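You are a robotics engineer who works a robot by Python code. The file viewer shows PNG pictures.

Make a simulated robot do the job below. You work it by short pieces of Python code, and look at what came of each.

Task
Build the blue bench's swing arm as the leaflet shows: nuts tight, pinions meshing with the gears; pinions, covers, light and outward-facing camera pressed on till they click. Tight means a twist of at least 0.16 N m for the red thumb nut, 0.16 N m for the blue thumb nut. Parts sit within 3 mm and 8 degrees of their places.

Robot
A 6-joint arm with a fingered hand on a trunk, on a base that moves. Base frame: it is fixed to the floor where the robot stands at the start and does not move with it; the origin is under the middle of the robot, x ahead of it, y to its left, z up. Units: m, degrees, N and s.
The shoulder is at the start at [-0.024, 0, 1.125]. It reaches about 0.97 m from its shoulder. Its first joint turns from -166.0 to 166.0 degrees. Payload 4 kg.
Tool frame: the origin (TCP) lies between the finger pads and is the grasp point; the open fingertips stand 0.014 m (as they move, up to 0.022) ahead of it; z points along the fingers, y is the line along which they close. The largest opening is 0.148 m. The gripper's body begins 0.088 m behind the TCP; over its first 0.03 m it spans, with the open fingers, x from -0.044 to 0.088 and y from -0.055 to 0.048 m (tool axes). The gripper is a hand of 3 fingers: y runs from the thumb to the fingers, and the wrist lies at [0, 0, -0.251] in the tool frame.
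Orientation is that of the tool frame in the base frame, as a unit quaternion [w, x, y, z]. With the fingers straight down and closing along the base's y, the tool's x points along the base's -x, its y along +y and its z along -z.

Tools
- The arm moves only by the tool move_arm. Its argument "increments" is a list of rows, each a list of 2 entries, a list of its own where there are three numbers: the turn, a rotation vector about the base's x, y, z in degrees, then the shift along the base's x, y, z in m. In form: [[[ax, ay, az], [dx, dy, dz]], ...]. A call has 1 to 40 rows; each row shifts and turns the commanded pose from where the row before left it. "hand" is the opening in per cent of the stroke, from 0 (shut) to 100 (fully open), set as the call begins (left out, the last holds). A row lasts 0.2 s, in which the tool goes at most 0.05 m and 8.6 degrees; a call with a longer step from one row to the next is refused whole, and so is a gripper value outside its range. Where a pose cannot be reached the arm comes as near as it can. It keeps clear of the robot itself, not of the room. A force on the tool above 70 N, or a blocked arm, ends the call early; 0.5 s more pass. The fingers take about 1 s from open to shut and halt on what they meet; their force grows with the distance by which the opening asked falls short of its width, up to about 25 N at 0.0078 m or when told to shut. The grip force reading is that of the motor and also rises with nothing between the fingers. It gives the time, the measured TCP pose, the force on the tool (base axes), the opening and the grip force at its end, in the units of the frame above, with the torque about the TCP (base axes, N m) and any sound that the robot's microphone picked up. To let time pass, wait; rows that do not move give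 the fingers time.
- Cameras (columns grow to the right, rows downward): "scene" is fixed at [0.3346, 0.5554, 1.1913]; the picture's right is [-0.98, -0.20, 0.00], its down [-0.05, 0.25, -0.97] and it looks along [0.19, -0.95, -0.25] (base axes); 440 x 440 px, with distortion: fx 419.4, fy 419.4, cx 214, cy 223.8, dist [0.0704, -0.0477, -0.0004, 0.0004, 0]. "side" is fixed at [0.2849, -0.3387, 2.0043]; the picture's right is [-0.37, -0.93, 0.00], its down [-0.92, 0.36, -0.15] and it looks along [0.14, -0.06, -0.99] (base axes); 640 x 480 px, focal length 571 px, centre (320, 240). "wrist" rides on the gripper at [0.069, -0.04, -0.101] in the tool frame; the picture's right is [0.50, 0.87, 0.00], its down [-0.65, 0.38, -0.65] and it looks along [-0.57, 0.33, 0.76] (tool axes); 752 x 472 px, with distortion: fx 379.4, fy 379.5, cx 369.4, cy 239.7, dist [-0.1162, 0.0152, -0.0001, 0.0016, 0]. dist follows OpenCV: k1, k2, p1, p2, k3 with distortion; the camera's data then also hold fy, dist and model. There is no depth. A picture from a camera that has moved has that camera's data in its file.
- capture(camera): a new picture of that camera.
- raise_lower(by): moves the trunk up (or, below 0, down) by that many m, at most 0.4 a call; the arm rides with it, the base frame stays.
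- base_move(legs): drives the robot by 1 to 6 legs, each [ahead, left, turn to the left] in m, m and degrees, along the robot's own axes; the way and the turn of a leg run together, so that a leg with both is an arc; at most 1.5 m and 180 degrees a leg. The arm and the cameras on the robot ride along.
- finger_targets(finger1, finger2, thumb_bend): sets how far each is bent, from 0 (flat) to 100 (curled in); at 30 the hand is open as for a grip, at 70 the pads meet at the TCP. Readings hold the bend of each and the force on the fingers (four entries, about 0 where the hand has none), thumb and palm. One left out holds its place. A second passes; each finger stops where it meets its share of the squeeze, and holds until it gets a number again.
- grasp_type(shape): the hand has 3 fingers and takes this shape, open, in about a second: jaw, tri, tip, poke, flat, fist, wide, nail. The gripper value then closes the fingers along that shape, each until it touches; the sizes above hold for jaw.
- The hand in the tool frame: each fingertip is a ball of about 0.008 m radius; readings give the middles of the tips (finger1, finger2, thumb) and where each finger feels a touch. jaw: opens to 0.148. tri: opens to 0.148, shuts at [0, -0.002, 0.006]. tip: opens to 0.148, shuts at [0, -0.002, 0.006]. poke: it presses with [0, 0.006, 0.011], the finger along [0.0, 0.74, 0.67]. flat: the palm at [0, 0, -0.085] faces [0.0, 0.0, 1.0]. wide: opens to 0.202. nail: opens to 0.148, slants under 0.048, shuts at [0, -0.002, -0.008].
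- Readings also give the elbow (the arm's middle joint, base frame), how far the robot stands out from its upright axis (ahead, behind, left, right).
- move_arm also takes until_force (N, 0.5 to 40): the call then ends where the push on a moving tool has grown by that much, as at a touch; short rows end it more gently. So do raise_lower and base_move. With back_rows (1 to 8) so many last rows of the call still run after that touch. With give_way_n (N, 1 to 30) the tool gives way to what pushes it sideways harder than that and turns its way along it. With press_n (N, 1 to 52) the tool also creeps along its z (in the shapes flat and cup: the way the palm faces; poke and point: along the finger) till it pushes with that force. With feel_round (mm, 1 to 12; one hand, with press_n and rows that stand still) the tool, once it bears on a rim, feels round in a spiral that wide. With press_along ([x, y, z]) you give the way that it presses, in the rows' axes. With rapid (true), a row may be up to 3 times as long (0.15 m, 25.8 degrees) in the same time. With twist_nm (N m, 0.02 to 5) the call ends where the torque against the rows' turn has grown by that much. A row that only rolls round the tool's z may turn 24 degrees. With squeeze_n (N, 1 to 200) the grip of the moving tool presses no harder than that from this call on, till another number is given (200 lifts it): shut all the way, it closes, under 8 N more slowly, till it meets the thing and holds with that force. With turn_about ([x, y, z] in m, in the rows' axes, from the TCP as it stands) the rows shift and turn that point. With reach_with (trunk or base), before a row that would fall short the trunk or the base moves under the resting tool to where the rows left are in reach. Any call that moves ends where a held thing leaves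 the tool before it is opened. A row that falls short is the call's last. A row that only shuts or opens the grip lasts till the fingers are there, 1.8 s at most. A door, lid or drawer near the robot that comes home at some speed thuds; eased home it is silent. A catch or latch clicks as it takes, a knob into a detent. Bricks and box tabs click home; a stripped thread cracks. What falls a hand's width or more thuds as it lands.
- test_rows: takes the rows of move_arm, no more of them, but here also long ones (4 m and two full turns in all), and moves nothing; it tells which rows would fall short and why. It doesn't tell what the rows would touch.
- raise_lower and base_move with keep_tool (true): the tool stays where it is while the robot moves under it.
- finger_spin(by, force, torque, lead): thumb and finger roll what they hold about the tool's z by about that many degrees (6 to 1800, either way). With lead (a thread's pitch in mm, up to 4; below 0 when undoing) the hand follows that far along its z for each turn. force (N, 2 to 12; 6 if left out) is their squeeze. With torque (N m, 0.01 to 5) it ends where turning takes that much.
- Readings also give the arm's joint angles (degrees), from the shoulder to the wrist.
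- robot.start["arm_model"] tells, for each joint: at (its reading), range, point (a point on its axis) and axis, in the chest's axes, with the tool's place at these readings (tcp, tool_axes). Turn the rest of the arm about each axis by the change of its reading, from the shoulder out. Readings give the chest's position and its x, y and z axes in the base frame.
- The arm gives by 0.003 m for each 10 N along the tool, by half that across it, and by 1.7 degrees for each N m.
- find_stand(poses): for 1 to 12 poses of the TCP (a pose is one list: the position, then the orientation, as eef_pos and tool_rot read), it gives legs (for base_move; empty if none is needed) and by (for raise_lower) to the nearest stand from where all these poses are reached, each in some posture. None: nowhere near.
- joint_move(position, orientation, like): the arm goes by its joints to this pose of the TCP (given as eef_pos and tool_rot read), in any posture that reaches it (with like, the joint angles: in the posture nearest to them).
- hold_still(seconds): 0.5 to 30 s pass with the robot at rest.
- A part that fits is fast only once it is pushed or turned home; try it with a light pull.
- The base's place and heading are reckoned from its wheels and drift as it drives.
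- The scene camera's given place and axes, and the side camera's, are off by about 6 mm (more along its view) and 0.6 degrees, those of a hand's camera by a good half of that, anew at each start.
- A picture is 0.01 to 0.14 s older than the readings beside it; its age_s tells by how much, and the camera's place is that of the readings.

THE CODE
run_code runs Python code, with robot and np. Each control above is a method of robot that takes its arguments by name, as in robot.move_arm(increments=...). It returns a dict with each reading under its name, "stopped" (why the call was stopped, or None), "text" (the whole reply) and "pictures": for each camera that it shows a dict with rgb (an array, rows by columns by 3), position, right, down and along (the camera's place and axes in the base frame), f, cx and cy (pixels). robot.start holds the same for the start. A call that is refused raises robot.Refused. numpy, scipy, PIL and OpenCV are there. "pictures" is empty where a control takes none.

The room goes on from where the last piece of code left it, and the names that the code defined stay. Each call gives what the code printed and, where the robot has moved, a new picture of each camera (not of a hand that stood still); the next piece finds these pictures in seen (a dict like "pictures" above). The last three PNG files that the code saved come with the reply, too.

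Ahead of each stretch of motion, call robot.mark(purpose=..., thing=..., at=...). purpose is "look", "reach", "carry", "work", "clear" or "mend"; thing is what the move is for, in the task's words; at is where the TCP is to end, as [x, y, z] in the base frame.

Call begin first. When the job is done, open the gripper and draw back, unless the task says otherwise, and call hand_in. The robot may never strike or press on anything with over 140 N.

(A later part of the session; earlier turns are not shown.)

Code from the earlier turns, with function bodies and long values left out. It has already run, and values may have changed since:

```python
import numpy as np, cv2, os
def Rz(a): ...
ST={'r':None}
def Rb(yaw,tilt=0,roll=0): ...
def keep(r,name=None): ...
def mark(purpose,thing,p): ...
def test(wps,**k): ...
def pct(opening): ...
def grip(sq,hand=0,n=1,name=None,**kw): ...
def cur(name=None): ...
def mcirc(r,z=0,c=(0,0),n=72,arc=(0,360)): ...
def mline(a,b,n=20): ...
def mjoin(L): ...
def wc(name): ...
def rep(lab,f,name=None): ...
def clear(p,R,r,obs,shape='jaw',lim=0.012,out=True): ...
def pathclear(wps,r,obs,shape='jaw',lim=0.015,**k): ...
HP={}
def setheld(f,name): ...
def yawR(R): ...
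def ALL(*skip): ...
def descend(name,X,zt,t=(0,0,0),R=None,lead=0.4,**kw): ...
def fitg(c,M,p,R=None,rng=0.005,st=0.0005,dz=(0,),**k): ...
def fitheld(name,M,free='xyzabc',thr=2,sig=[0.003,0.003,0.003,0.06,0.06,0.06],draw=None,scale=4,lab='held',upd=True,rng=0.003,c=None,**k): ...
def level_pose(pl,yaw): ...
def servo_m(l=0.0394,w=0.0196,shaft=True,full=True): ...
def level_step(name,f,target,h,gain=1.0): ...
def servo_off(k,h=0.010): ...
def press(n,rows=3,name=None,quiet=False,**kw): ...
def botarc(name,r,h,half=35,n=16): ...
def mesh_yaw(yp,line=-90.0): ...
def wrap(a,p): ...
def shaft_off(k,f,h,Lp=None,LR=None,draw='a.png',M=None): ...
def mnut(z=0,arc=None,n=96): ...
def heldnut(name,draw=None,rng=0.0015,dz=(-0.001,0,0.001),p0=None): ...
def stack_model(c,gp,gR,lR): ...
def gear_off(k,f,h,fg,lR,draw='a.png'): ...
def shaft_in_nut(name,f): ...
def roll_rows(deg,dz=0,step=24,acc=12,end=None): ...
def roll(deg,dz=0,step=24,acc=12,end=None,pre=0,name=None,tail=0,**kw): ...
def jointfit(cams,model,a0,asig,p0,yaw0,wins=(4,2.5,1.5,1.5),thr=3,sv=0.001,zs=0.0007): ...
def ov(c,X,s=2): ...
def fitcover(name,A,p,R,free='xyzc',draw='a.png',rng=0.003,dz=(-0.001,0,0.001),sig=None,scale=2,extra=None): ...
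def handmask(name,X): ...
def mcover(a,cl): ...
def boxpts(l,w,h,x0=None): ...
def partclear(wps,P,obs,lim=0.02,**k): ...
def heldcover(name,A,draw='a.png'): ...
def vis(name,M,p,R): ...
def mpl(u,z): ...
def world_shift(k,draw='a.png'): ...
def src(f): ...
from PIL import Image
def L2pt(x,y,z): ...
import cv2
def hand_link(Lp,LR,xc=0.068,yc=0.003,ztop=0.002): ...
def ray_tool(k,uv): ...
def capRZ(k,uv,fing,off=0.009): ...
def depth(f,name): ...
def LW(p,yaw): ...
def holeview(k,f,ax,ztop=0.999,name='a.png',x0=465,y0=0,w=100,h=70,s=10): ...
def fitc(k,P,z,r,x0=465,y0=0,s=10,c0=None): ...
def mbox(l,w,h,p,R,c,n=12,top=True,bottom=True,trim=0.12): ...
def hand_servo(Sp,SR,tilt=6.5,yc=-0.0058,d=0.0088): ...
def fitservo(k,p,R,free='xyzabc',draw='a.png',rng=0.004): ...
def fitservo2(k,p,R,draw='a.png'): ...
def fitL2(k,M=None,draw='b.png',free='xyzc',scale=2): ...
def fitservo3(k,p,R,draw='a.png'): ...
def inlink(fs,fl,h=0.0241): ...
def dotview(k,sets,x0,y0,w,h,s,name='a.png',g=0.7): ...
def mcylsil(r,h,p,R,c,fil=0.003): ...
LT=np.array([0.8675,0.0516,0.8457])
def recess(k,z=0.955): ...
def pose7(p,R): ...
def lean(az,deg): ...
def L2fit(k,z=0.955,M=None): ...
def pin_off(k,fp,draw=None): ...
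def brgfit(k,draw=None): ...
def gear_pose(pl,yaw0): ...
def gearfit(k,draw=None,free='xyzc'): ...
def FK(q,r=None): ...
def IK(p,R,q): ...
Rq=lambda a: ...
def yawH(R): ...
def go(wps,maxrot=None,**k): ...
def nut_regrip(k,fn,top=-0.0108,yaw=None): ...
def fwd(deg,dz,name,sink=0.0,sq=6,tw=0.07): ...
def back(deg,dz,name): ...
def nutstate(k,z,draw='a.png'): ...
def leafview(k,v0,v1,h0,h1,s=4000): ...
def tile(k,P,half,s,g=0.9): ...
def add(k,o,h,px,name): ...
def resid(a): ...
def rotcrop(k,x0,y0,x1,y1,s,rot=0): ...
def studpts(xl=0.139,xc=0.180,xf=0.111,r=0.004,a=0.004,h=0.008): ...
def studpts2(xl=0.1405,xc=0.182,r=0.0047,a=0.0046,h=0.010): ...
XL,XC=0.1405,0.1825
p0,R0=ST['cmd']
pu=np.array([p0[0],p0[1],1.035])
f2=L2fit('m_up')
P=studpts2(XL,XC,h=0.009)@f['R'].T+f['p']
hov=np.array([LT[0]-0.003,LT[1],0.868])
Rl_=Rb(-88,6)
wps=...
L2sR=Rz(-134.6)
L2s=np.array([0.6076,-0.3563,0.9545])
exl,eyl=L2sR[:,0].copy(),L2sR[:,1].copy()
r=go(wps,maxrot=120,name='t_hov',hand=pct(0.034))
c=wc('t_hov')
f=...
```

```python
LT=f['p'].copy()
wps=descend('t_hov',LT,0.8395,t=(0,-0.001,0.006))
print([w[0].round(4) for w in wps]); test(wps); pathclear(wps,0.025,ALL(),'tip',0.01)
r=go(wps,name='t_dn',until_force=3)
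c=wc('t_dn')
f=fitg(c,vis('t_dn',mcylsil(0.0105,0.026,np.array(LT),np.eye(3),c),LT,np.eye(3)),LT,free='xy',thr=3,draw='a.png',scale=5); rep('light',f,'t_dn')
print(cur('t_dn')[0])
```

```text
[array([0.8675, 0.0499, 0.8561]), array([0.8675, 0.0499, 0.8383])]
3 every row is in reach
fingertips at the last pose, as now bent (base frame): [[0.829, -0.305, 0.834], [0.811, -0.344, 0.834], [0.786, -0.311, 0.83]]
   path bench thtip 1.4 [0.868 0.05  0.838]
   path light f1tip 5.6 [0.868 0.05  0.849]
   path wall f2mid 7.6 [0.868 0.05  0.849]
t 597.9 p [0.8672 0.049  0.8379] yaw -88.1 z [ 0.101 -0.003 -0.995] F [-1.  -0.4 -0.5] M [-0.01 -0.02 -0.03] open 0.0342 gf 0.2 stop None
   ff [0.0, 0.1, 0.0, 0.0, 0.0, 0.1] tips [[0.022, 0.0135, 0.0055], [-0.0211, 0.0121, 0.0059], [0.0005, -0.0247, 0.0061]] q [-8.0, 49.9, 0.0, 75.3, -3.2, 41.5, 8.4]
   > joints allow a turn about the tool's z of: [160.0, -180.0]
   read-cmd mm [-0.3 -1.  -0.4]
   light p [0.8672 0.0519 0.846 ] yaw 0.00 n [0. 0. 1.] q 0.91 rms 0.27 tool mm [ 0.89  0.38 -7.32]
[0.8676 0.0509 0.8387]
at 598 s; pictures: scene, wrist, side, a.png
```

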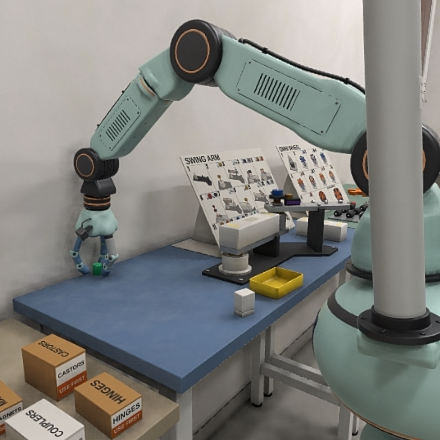

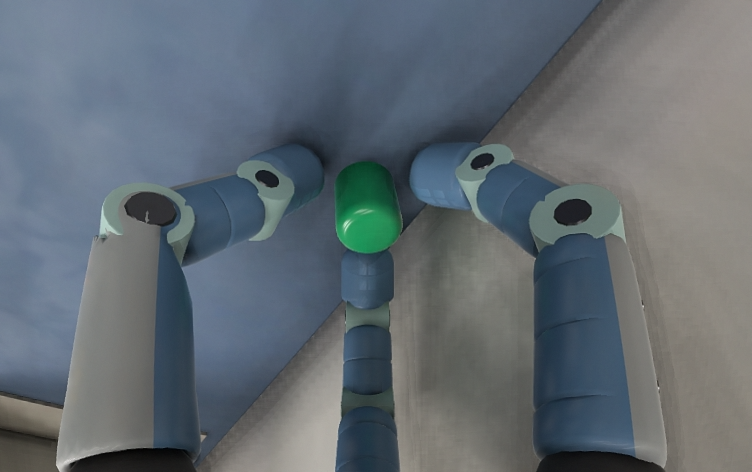

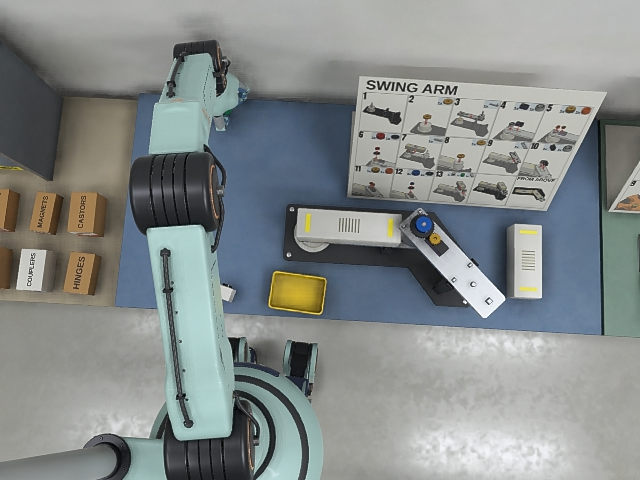

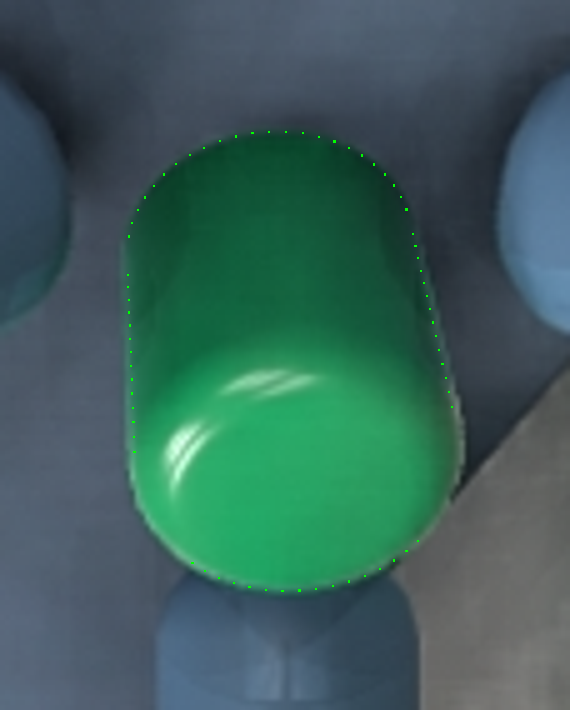

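```python
r=grip(7,hand=0,n=1,name='t_g')
setheld(f,'t_dn')
def heldlight(name,draw='a.png',free='xyzab'):
    p,R=cur(name); c=wc(name); pl=p+R@HP['t']; Rl=R@HP['R']
    M=vis(name,mcylsil(0.0105,0.026,pl,Rl,c),pl,Rl)
    f=fitheld(name,M,free=free,thr=3,draw=draw,scale=5,sig=[0.003,0.003,0.003,0.12,0.12,0.12]); return f
f=heldlight('t_g'); depth(f,'t_g')
```

```text
t 599.1 p [0.8672 0.0489 0.8382] yaw -88.1 z [ 0.103 -0.005 -0.995] F [ 0.1 -0.5  0. ] M [ 0.02 -0.    0.02] open 0.0173 gf 5.1 stop None
   ff [4.8, 4.2, 0.0, 0.0, 4.3, 0.0] tips [[0.0148, 0.0084, 0.006], [-0.0149, 0.0084, 0.0064], [0.0001, -0.0172, 0.0066]] q [-8.0, 49.9, 0.0, 75.4, -3.2, 41.5, 8.4]
   > mean force: [-0.16, -0.13, 0.12]
   > touch: [[0.0084, 0.0063, 0.0066], [-0.0091, 0.0065, 0.0066], [0.001, -0.0116, 0.0065]]
   > joints allow a turn about the tool's z of: [160.0, -180.0]
   held p [0.8696 0.0489 0.8443] yaw 0.12 n [ 0.047 -0.091  0.995] q 1.00 rms 0.16 tool mm [-2.16  2.53 -5.11]
   tips in link frame mm [[7.0, 16.1, -11.8], [7.9, -13.5, -9.2], [-17.8, 0.3, -14.6]]
at 599 s; pictures: scene, wrist, side, a.png
```

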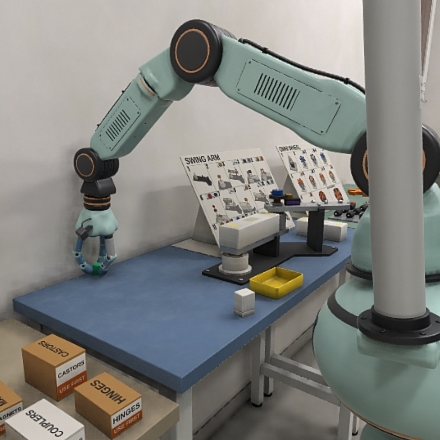

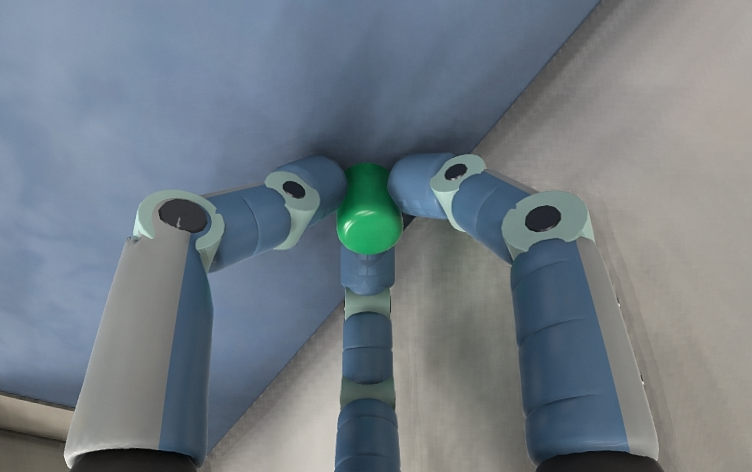

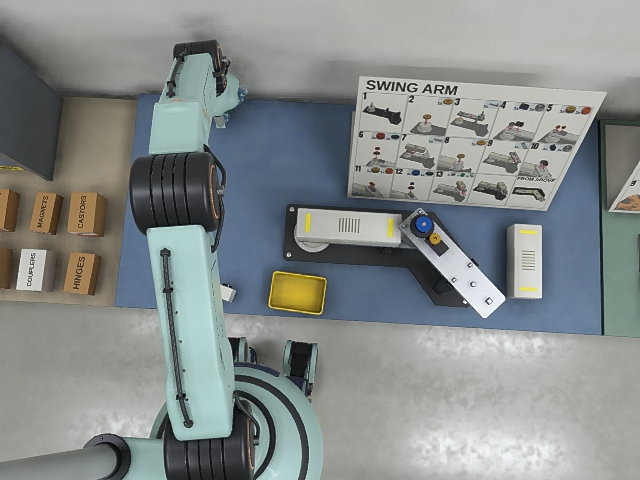

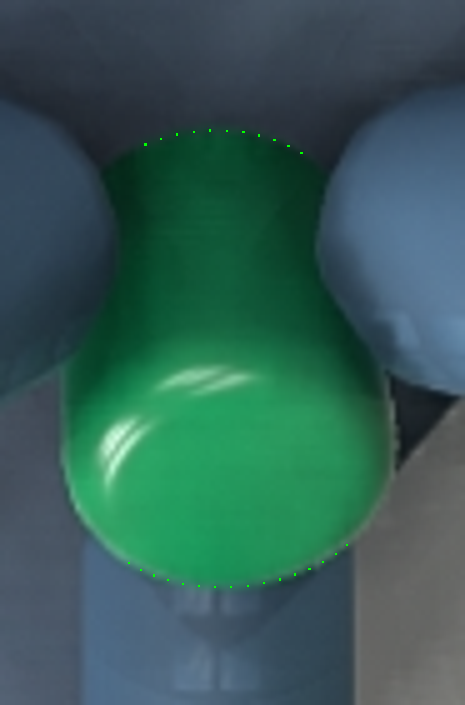

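```python
def mlight(p,R,c,r=0.0105,h=0.026,fil=0.003):
    C=R.T@(np.array(c['position'])-p); az=np.degrees(np.arctan2(C[1],C[0])); D=np.hypot(C[0],C[1]); t=np.degrees(np.arccos(min(r/D,0.99)))
    el=np.arctan2(C[2],D+r)
    L_=[mcirc(r,z=-h,n=24,arc=(az-42,az+42)),mcirc(r-fil+fil*np.sin(el),z=-fil+fil*np.cos(el),n=24,arc=(az+180-55,az+180+55))]
    for s in (1,-1):
        a=np.radians(az+s*t); L_.append(mline((r*np.cos(a),r*np.sin(a),-fil-0.0005),(r*np.cos(a),r*np.sin(a),-fil-0.005),8))
    return mjoin(L_)
c=wc('t_g')
f=fitg(c,mlight(LT,np.eye(3),c),LT,free='xy',thr=3,draw='a.png',scale=5,rng=0.002); rep('light',f,'t_g'); setheld(f,'t_g'); depth(f,'t_g')
p0,R0=ST['cmd']
mark('carry','light',L2s+XL*exl+[0,0,0.019])
r=go([(p0+[-0.004,0,0.02],R0)],name='t_l',squeeze_n=9)
def heldlight(name,draw='b.png',free='xyzab',sig=[0.002,0.002,0.002,0.08,0.08,0.08]):
    p,R=cur(name); c=wc(name); pl=p+R@HP['t']; Rl=R@HP['R']
    return fitheld(name,mlight(pl,Rl,c),free=free,thr=3,draw=draw,scale=5,sig=sig,rng=0.0015)
f=heldlight('t_l'); depth(f,'t_l')
Image.fromarray(np.hstack([cv2.resize(wc(k)['rgb'][140:280,310:430],None,fx=4,fy=4,interpolation=cv2.INTER_CUBIC) for k in ['t_dn','t_g','t_l']])).save('c.png')
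```

```text
light p [0.8679 0.0513 0.846 ] yaw 0.00 n [0. 0. 1.] q 0.92 rms 0.27 tool mm [ 0.27  1.08 -7.03]
   tips in link frame mm [[8.2, 14.7, -12.3], [9.1, -15.0, -12.5], [-16.8, -0.8, -15.4]]
t 599.9 p [0.863  0.0496 0.8592] yaw -88.1 z [ 0.103 -0.005 -0.995] F [0.1 0.6 0. ] M [ 0.01 -0.03  0.01] open 0.0182 gf 6.2 stop None
   ff [6.3, 5.2, 0.0, 0.0, 5.6, 0.1] tips [[0.0138, 0.0078, 0.0054], [-0.0141, 0.0072, 0.0053], [0.0004, -0.0162, 0.006]] q [-8.1, 47.2, 0.0, 77.2, -3.1, 42.3, 8.4]
   > touch: [[0.0093, 0.0052, 0.006], [-0.0087, 0.0058, 0.0055], [0.0008, -0.011, 0.0078]]
   > joints allow a turn about the tool's z of: [160.0, -180.0]
   read-cmd mm [-0.5 -0.3  0.9]
   held p [0.8621 0.0521 0.8669] yaw 0.18 n [-0.055  0.035  0.998] q 0.98 rms 0.24 tool mm [ 1.7  -0.01 -8.79]
   tips in link frame mm [[8.1, 12.8, -13.4], [8.3, -15.1, -14.2], [-15.4, -1.3, -15.6]]
at 600 s; pictures: scene, wrist, side, a.png, b.png, c.png
```

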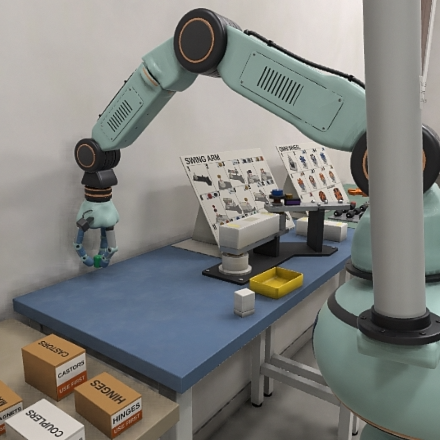

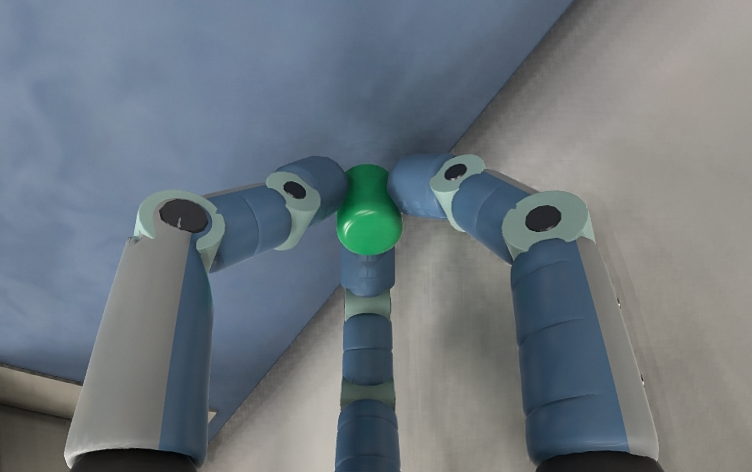

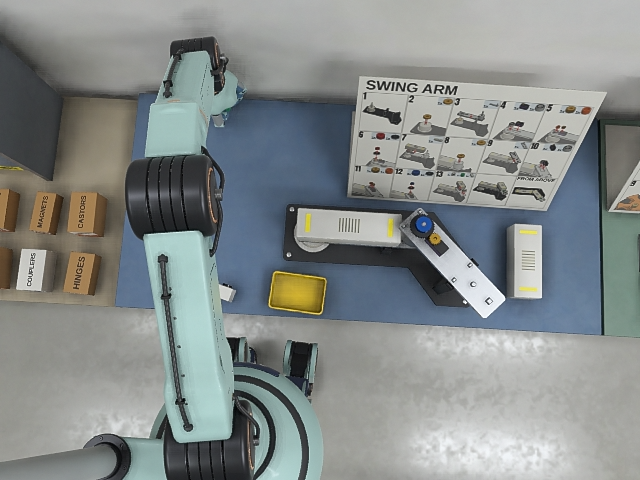

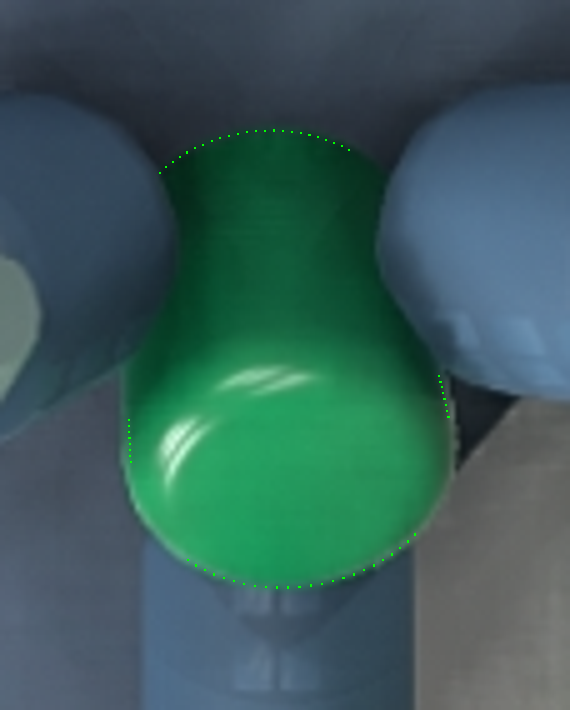

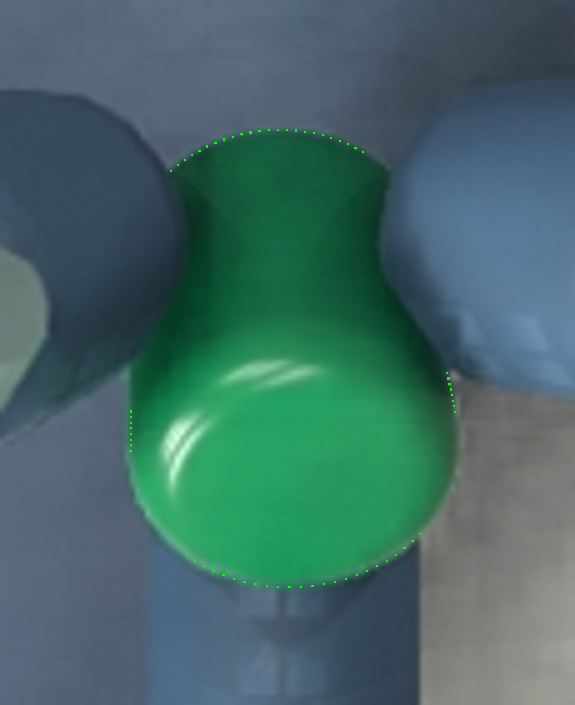

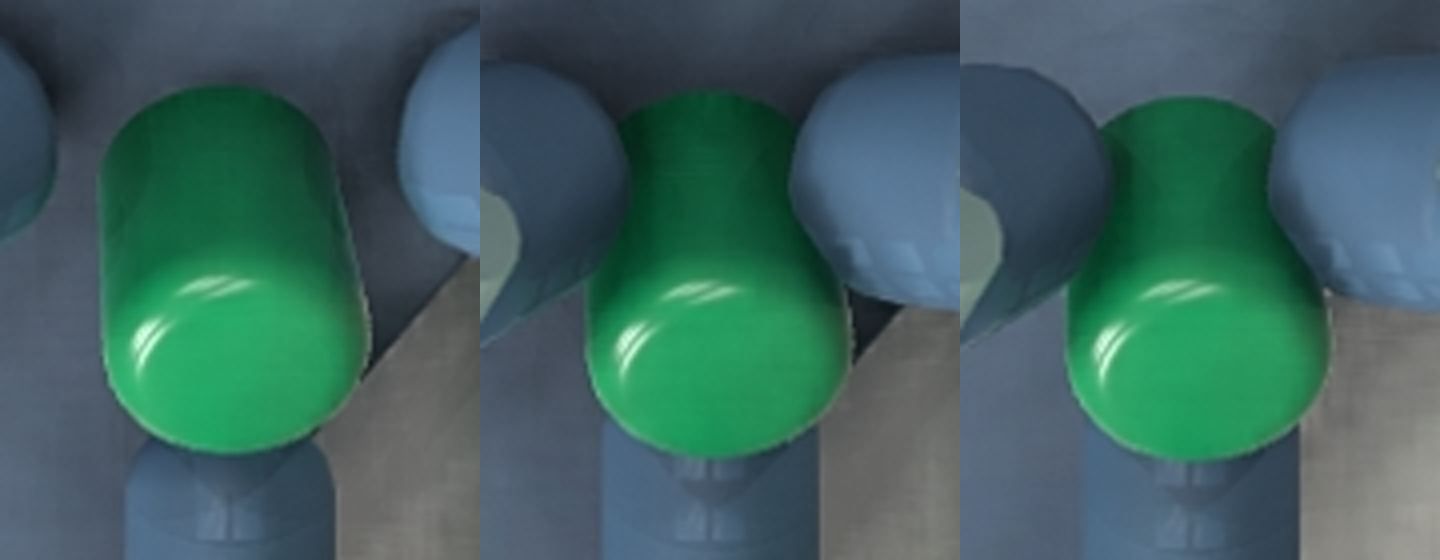

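```python
c=wc('t_dn')
for r_ in (0.0105,0.0106,0.0107,0.0108):
  for h_ in (0.026,):
    f=fitg(c,mcylsil(r_,h_,LT,np.eye(3),c),LT,free='xyzab',thr=3,rng=0.002,sig=[0.004,0.004,0.004,0.2,0.2]); rep('r%.4f'%r_,f,'t_dn')
for k in ('t_g','t_l'):
  c=wc(k); p,R=cur(k); pg,Rg=cur('t_g')
  t0=Rg.T@(np.array([0.8679,0.0513,0.846])-pg); R0_=Rg.T
  for r_ in (0.0105,0.0107):
    pl=p+R@t0; Rl=R@R0_
    f=fitg(c,mlight(pl,Rl,c,r=r_),pl,Rl,free='xyab',thr=3,rng=0.001,sig=[0.003,0.003,0.1,0.1]); rep(k+' r%.4f'%r_,f,k); print('      n tool',(R.T@f['R'][:,2]).round(3),'bottom tool',(R.T@(f['p']-0.026*f['R'][:,2]-p)*1000).round(1))
```

```text
r0.0105 p [0.8676 0.0512 0.8456] yaw 0.01 n [ 0.016 -0.03   0.999] q 0.96 rms 0.21 tool mm [ 0.18  0.74 -6.92]
   r0.0106 p [0.8665 0.0533 0.847 ] yaw 0.03 n [-0.023  0.04   0.999] q 0.90 rms 0.26 tool mm [ 2.29 -0.14 -8.38]
   r0.0107 p [0.8671 0.0525 0.8461] yaw 0.01 n [-0.014  0.03   0.999] q 0.91 rms 0.26 tool mm [ 1.56  0.32 -7.47]
   r0.0108 p [0.8676 0.0518 0.8453] yaw 0.00 n [-0.005  0.021  1.   ] q 0.91 rms 0.25 tool mm [ 0.84  0.77 -6.58]
   t_g r0.0105 p [0.8679 0.0511 0.846 ] yaw -0.00 n [-0.008 -0.018  1.   ] q 0.94 rms 0.20 tool mm [ 0.09  1.05 -7.03]
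      n tool [-0.024  0.094 -0.995] bottom tool [ 0.7 -1.4 18.8]
   t_g r0.0107 p [0.8678 0.0519 0.846 ] yaw 0.02 n [-0.02   0.031  0.999] q 0.92 rms 0.24 tool mm [ 0.88  0.94 -7.05]
      n tool [ 0.025  0.083 -0.996] bottom tool [ 0.2 -1.2 18.9]
   t_l r0.0105 p [0.8633 0.05   0.8653] yaw 0.10 n [-0.028 -0.024  0.999] q 0.88 rms 0.25 tool mm [-0.38  0.95 -7.04]
      n tool [-0.03   0.073 -0.997] bottom tool [ 0.4 -0.9 18.9]
   t_l r0.0107 p [0.8631 0.0507 0.8653] yaw 0.14 n [-0.042  0.017  0.999] q 1.00 rms 0.23 tool mm [ 0.3   0.82 -7.06]
      n tool [ 0.012  0.06  -0.998] bottom tool [-0.  -0.8 18.9]
at 600 s; pictures: none, as the robot has not moved
```

```python
n_=np.array([0,0.068,-0.9977]); n_/=np.linalg.norm(n_)
x_=np.cross([0,1.,0],n_); x_/=np.linalg.norm(x_); HP['R']=np.column_stack([x_,np.cross(n_,x_),n_]); HP['t']=np.array([0.0001,0.0009,-0.00705])
PL=L2s+XL*exl
ph,Rh=level_pose(PL+[0,0,0.009+0.012+0.026],-104.6); print(ph,yawH(Rh),Rh[:,2])
p0,R0=ST['cmd']
wps=[(np.array([0.83,0.035,0.92]),None),(np.array([0.64,-0.10,1.02]),None),(np.array([0.525,-0.33,1.025]),None),(ph+[0,0.01,0.018],Rh),(ph,Rh)]
try:
    test(wps)
except Exception as e:
    print('err',e)
wps=[(np.array([0.83,0.035,0.92]),R0),(np.array([0.64,-0.10,1.02]),Rb(-95,5)),(np.array([0.525,-0.33,1.025]),Rb(-102,4)),(ph+[0,0.01,0.018],Rh),(ph,Rh)]
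test(wps); pathclear(wps,0.017,ALL('light'),'tip',0.03)
Pl=np.array([(0.0105*np.cos(a),0.0105*np.sin(a),z) for a in np.linspace(0,6.28,12) for z in (0,-0.026)])
partclear(wps,Pl,ALL('light'),0.04)
ps,Rs=level_pose(PL+[0,0,0.026],-104.6); clear(ps,Rs,0.023,ALL('light'),'tip',0.02)
```

```text
[ 0.5085 -0.4563  0.9944] -104.59999999999998 [ 0.0658 -0.0171 -0.9977]
21 every row is in reach
fingertips at the last pose, as now bent (base frame): [[0.284, -0.623, 0.989], [0.266, -0.644, 0.99], [0.257, -0.618, 0.988]]
21 every row is in reach
fingertips at the last pose, as now bent (base frame): [[0.284, -0.623, 0.989], [0.266, -0.644, 0.99], [0.257, -0.618, 0.988]]
   path wall wrist 11.7 [0.864 0.05  0.858]
   path L2studs thtip 16.7 [ 0.509 -0.456  0.994]
   path bench thtip 22.2 [0.864 0.05  0.858]
   path L2plate thtip 24.7 [ 0.509 -0.456  0.994]
   part L2studs 13.2 [ 0.509 -0.456  0.994]
   part bench 19.0 [0.864 0.05  0.858]
   part L2plate 21.2 [ 0.509 -0.456  0.994]
   part lip2b 32.6 [ 0.509 -0.456  0.994]
   part lip2a 33.0 [ 0.509 -0.456  0.994]
   part sup2 33.7 [ 0.509 -0.456  0.994]
   part wall 36.0 [0.864 0.05  0.858]
   part servo2 39.2 [ 0.516 -0.392  1.018]
   clr L2studs:thtip -4.7 L2plate:thtip 3.3 sup2:f1tip 17.5
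at 600 s; pictures: scene, wrist, side
```

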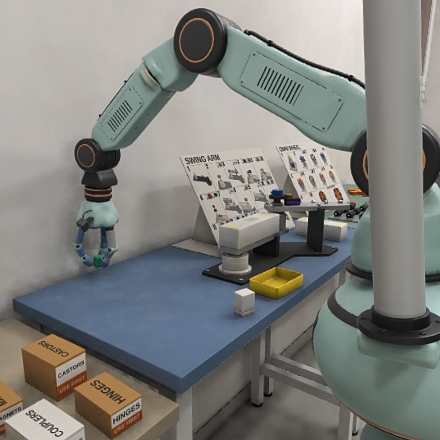

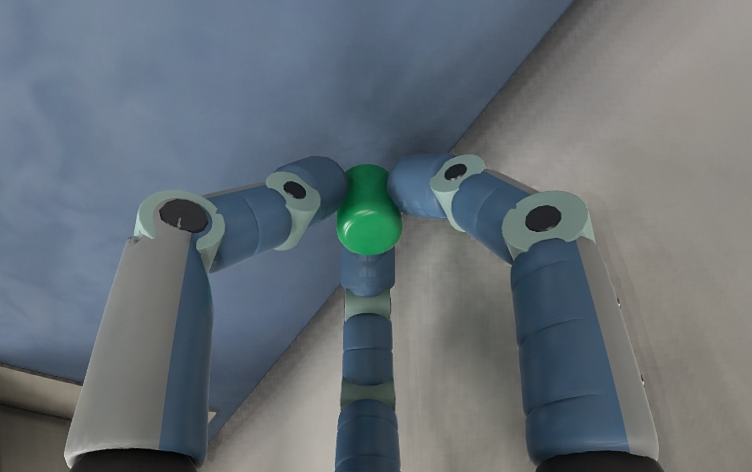

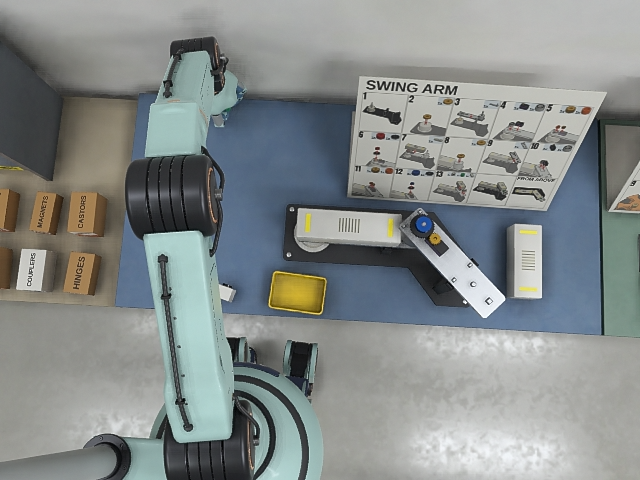

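```python
r=go(wps,maxrot=25,name='t_h')
fl=fitL2('t_h',free='xyc')
def lightfit(k,draw='a.png'):
    p,R=cur(k); c=wc(k); pl=p+R@HP['t']; Rl=R@HP['R']
    f=fitg(c,mlight(pl,Rl,c,r=0.0106),pl,Rl,free='xyab',thr=3,rng=0.001,sig=[0.003,0.003,0.06,0.06],draw=draw,scale=5); rep('light',f,k)
    print('      n tool',(R.T@f['R'][:,2]).round(3),'bottom tool',(R.T@(f['p']-0.026*f['R'][:,2]-p)*1000).round(1)); return f
f=lightfit('t_h'); inlink(f,fl,0.026)
P=studpts2(XL,XC,h=0.009)@fl['R'].T+fl['p']
dotview('t_h',[(P,(255,0,0))],260,90,220,220,5,name='c.png',g=1.2)
```

```text
t 604.6 p [ 0.5084 -0.4565  0.9937] yaw -105.0 z [ 0.061 -0.017 -0.998] F [0.1 0.  0.4] M [ 0.02 -0.01 -0.05] open 0.0186 gf 9.0 stop None
   ff [8.4, 7.2, 0.0, 0.0, 7.8, 0.0] tips [[0.0138, 0.0078, 0.0054], [-0.0141, 0.0072, 0.0053], [-0.0001, -0.0163, 0.0054]] q [59.9, 23.2, 0.0, 103.8, 12.5, 47.2, -52.9]
   > touch: [[0.0094, 0.0048, 0.0063], [-0.0088, 0.0067, 0.0051], [-0.0001, -0.0098, 0.0064]]
   > joints allow a turn about the tool's z of: [220.0, -120.0]
   read-cmd mm [-0.2 -0.2 -0.7]
   link2 p [ 0.6047 -0.3591  0.9555] yaw -134.48 n [0. 0. 1.] q 0.72 rms 0.16
   light p [ 0.5088 -0.4561  1.0001] yaw -104.88 n [-0.018 -0.015  1.   ] q 0.83 rms 0.23 tool mm [-0.54  0.98 -7.04]
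      n tool [-0.021  0.052 -0.998] bottom tool [-0.  -0.4 18.9]
   bottom in link frame mm [135.78  -0.39  18.63] normal [ 0.023 -0.002  1.   ] yaw 29.6
at 605 s; pictures: scene, wrist, side, b.png, a.png, c.png
```

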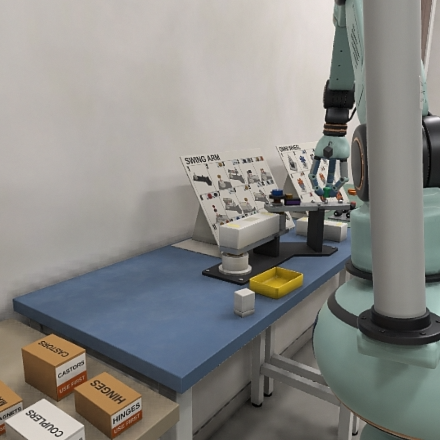

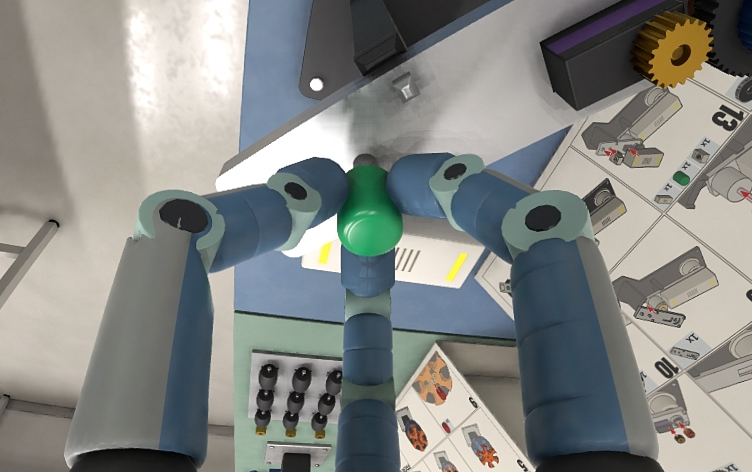

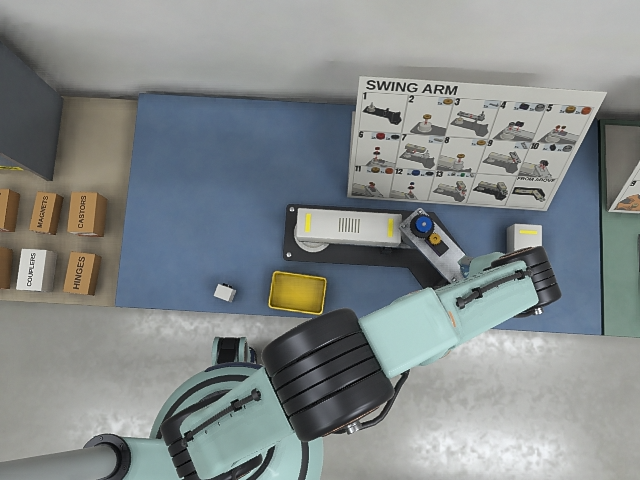

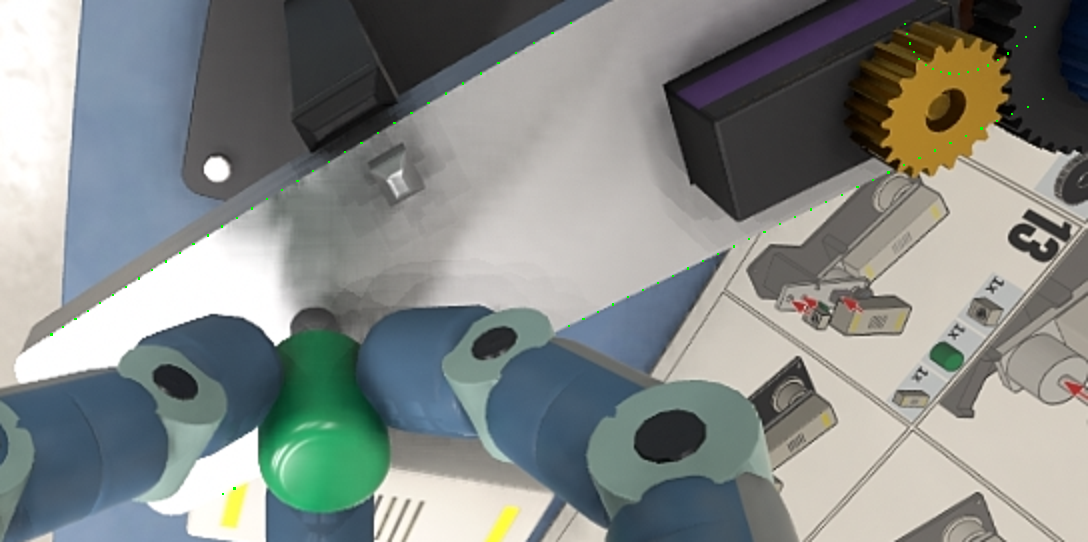

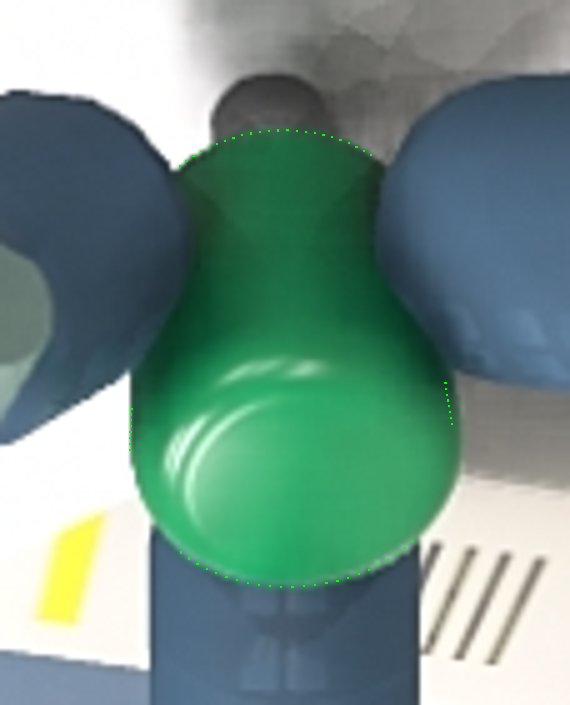

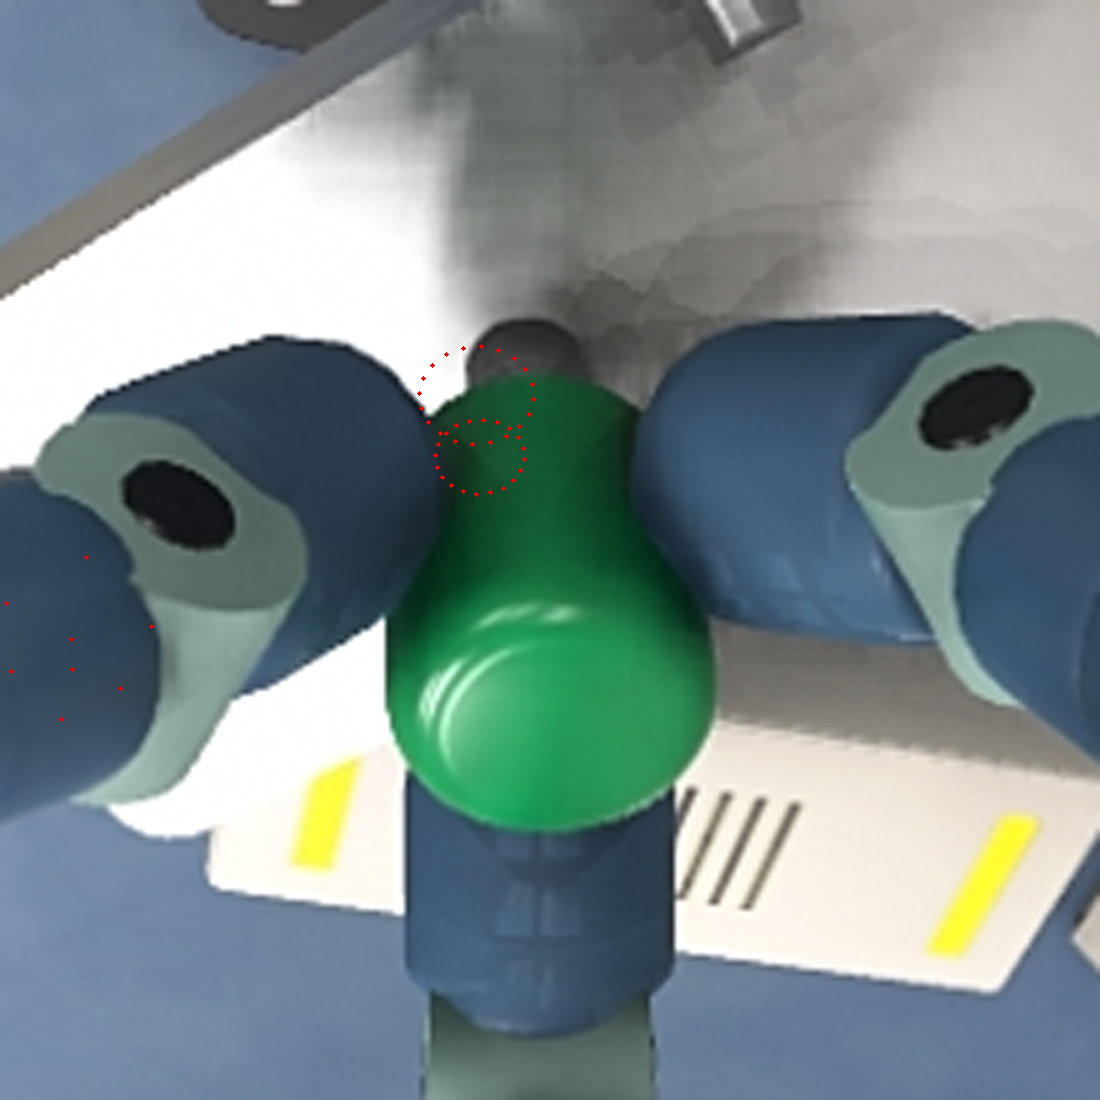

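```python
def studfit(k,z=0.955,draw='c.png'):
    c=wc(k); C=np.array(c['position'])-PL; az=np.degrees(np.arctan2(C[1],C[0]))
    fs=fitg(c,mcirc(0.0047,z=0,n=24,arc=(az-80,az+80)),np.array([PL[0],PL[1],z]),np.eye(3),rng=0.003,free='xy',thr=3,draw=draw,scale=10); rep('stud',fs,k); return fs
fs=studfit('t_h')
b=f['p']-0.026*f['R'][:,2]; print('light bottom - stud mm',((b-fs['p'])*1000).round(1),'link frame',(L2sR.T@(b-fs['p'])*1000).round(1),'PL',PL)
```

```text
stud p [ 0.5095 -0.456   0.955 ] yaw 0.00 n [0. 0. 1.] q 1.00 rms 0.21 tool mm [-0.23 -1.23 38.03]
light bottom - stud mm [-0.3  0.3 19.1] link frame [-0.  -0.4 19.1] PL [ 0.5089 -0.4563  0.9545]
at 605 s; pictures: c.png
```

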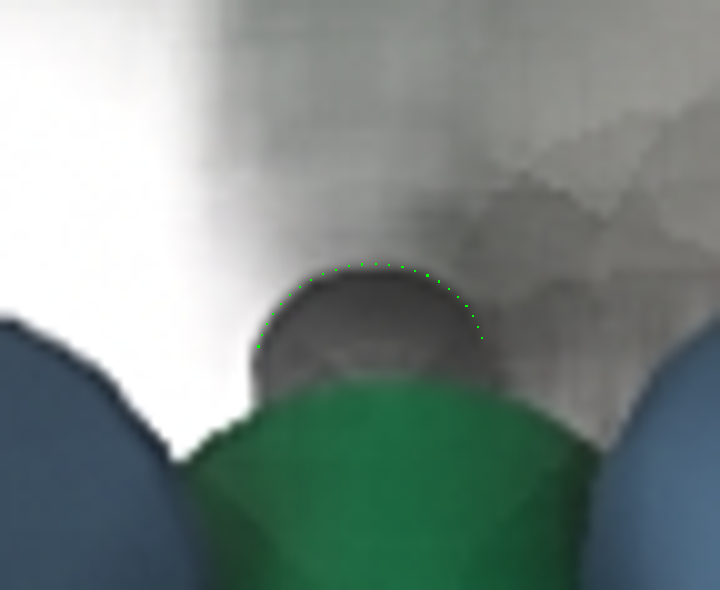

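```python
setheld(f,'t_h')
p1,R1=level_step('t_h',f,fs['p']+[0,0,0.011],0.026,gain=0.7)
p2=p1+[0,0,-0.0125]
print(p1,p2,R1[:,2]); test([(p1,R1),(p2,R1)])
mark('work','light',p2)
r=go([(p1,R1),(p2,R1)],name='t_i',until_force=4,squeeze_n=12)
f=lightfit('t_i'); b=f['p']-0.026*f['R'][:,2]; print('bottom - stud',((b-fs['p'])*1000).round(1))
print(r['text'])
```

```text
[ 0.509  -0.4565  0.9863] [ 0.509  -0.4565  0.9738] [ 0.0533 -0.0276 -0.9982]
2 every row is in reach
fingertips at the last pose, as now bent (base frame): [[0.285, -0.623, 0.968], [0.267, -0.645, 0.97], [0.257, -0.619, 0.968]]
t 606.2 p [ 0.5094 -0.4568  0.976 ] yaw -105.0 z [ 0.051 -0.027 -0.998] F [0.  0.1 0.7] M [-0.03  0.04 -0.06] open 0.018 gf 10.0 stop stopped in row 2: the force on the tool changed by as much as was asked; the commanded pose now lies on the row's line, as far along as the tool got
   ff [10.0, 8.6, 0.0, 0.0, 8.9, 0.1] tips [[0.0138, 0.0078, 0.0054], [-0.0141, 0.0072, 0.0053], [0.0009, -0.0148, 0.0045]] q [59.2, 24.7, 0.0, 104.6, 11.8, 44.5, -52.1]
   > touch: [[0.0102, 0.0057, 0.0059], [-0.0086, 0.0062, 0.0051], [0.0003, -0.0103, 0.0056]]
   > joints allow a turn about the tool's z of: [220.0, -120.0]
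   > stopped in row 2: the force on the tool changed by as much as was asked; the commanded pose now lies on the row's line, as far along as the tool got
   read-cmd mm [0. 0. 0.]
   light p [ 0.5105 -0.4576  0.9823] yaw -104.91 n [ 0.003 -0.022  1.   ] q 0.78 rms 0.21 tool mm [-0.71  1.46 -7.01]
      n tool [-0.034  0.065 -0.997] bottom tool [ 0.2 -0.2 18.9]
bottom - stud [ 0.9 -1.   1.3]
t: 606.2
eef_pos: [0.2693, -0.629, 0.976]
tool_rot: [0.028, 0.906, 0.423, 0.006]
wrist_force: [0.1, 0.1, 0.7]
moment: [-0.01, 0.05, -0.06]
opening: 0.018
gripper_force: 10.0
shape: tip
bend: [66.0, 66.0, 65.0]
finger forces: [10.0, 8.6, 0.0, 0.0, 8.9, 0.1]
fingertips: [[0.0138, 0.0078, 0.0054], [-0.0141, 0.0072, 0.0053], [0.0009, -0.0148, 0.0045]]
touch: [[0.0102, 0.0057, 0.0059], [-0.0086, 0.0062, 0.0051], [0.0003, -0.0103, 0.0056]]
joint angles: [59.2, 24.7, 0.0, 104.6, 11.8, 44.5, -52.1]
elbow: [0.2533, -0.3347, 1.4351]
joints allow a turn about the tool's z of: [220.0, -120.0]
trunk travel left (down, up): [-0.275, 0.042]
robot x, y, heading: [0.2171, -0.1383, -24.9]
stands out: [0.298, 0.278, 0.354, 0.48]
chest position: [0.1687, -0.1175, 1.1291]
chest axes: [[0.8996, -0.4162, -0.1322], [0.4199, 0.9076, -0.0001], [0.12, -0.0554, 0.9912]]
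stopped in row 2: the force on the tool changed by as much as was asked; the commanded pose now lies on the row's line, as far along as the tool got
at 606 s; pictures: scene, wrist, side, a.png
```

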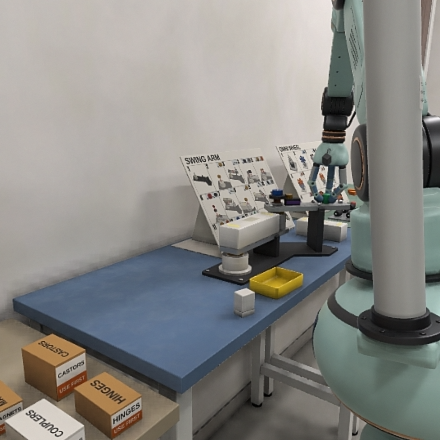

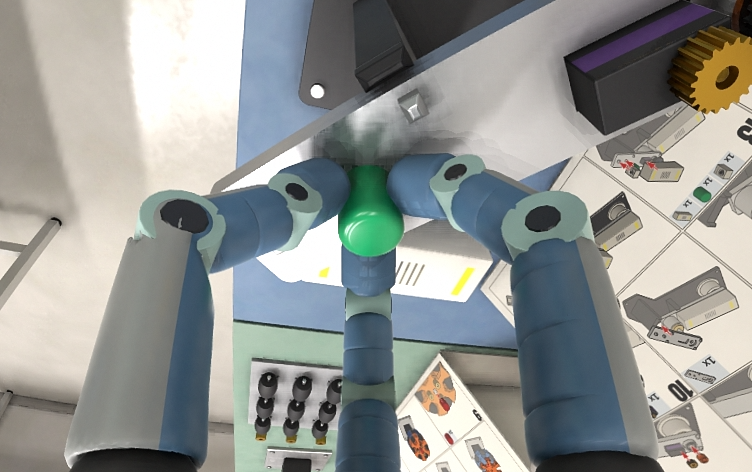

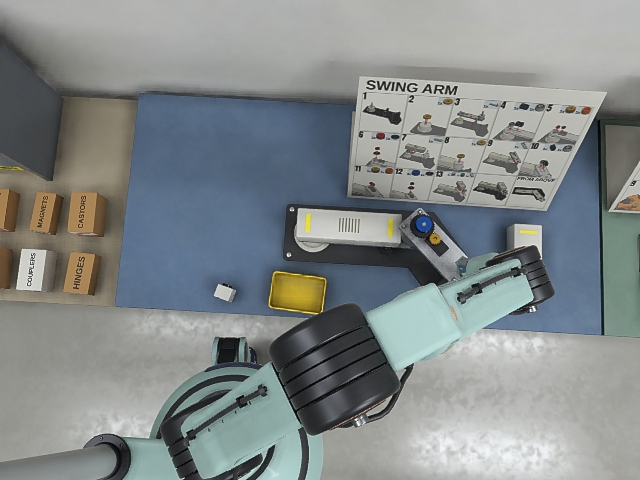

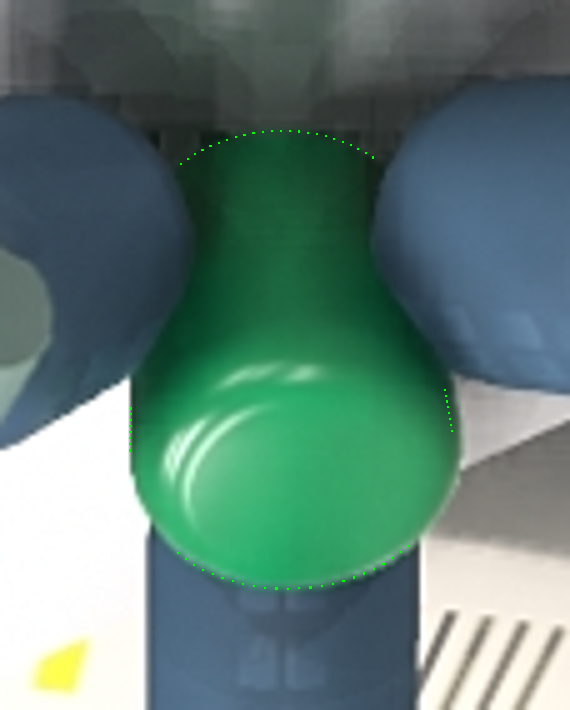

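```python
r=press(12,rows=5,name='t_s',squeeze_n=14)
f=lightfit('t_s'); b=f['p']-0.026*f['R'][:,2]; print('bottom - stud',((b-fs['p'])*1000).round(1))
print([l for l in r['text'].split('\n') if 'heard' in l or 'sound' in l])
```

```text
t 607.4 p [ 0.5081 -0.4571  0.9741] yaw -104.8 z [ 0.052 -0.028 -0.998] F [-2.5  2.3 10.2] M [ 0.04 -0.01  0.  ] open 0.0188 gf 14.1 stop None
   ff [15.2, 12.4, 0.0, 0.1, 14.6, 0.1] tips [[0.0137, 0.0075, 0.0049], [-0.0141, 0.0072, 0.0053], [0.0009, -0.0148, 0.0045]] q [59.2, 25.0, 0.0, 104.7, 11.9, 44.2, -52.2]
   > mean force: [-0.45, 1.38, 8.11]
   > touch: [[0.0102, 0.006, 0.0054], [-0.0088, 0.0058, 0.005], [0.0011, -0.0107, 0.0054]]
   > joints allow a turn about the tool's z of: [220.0, -120.0]
   > heard: snap
   light p [ 0.5103 -0.4591  0.98  ] yaw -105.00 n [-0.015 -0.085  0.996] q 0.72 rms 0.27 tool mm [-2.16  1.67 -6.98]
      n tool [-0.099  0.064 -0.993] bottom tool [ 0.4 -0.  18.8]
bottom - stud [ 1.2 -0.9 -0.9]
['heard: snap']
at 607 s; pictures: scene, wrist, side, a.png
```

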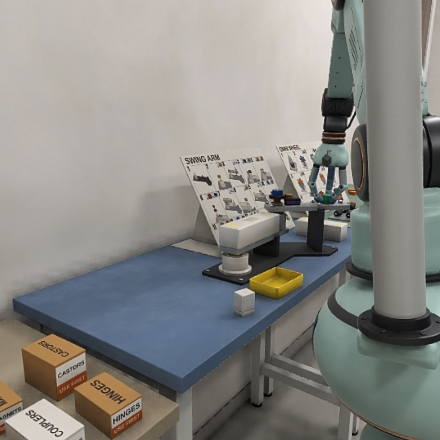

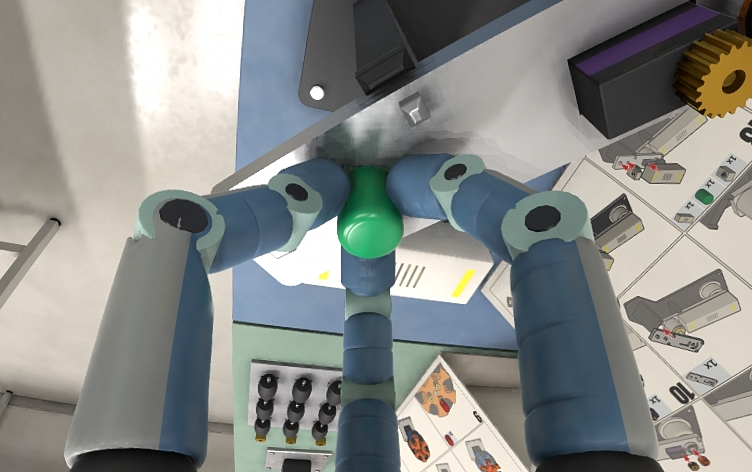

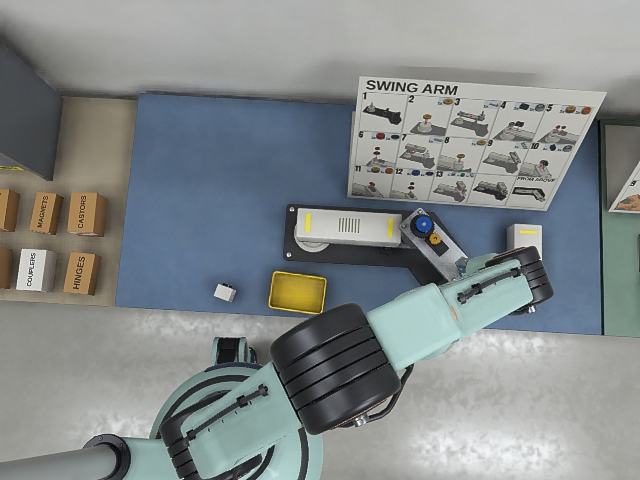

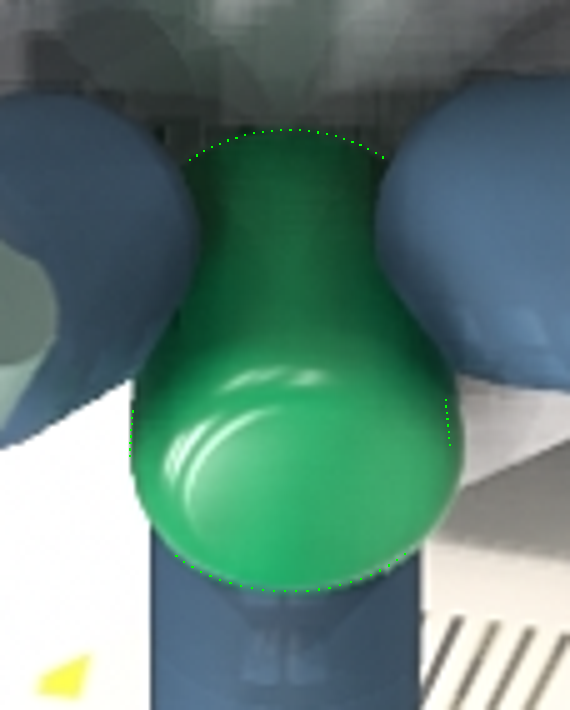

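```python
p0,R0=ST['cmd']; print(p0)
r=go([(p0-R0[:,2]*0.0045,R0)],name='t_p',tail=2)
print(cur('t_p')[0],cur('t_s')[0])
```

```text
[ 0.509  -0.457   0.9705]
t 608.1 p [ 0.5105 -0.4562  0.9752] yaw -104.8 z [ 0.052 -0.025 -0.998] F [ 0.1 -0.   0. ] M [ 0.02 -0.    0.  ] open 0.0183 gf 14.0 stop None
   ff [13.5, 11.6, 0.1, 0.0, 11.9, 0.1] tips [[0.0137, 0.0075, 0.0049], [-0.0141, 0.0072, 0.0053], [0.0009, -0.0148, 0.0045]] q [59.2, 24.9, 0.0, 104.6, 11.8, 44.3, -52.2]
   > mean force: [-0.02, 0.17, 1.44]
   > touch: [[0.0106, 0.0058, 0.0056], [-0.0088, 0.0059, 0.0052], [0.0, -0.0097, 0.006]]
   > joints allow a turn about the tool's z of: [220.0, -120.0]
   read-cmd mm [1.7 0.7 0.2]
[ 0.51   -0.4564  0.9743] [ 0.5096 -0.4568  0.973 ]
at 608 s; pictures: scene, wrist, side
```

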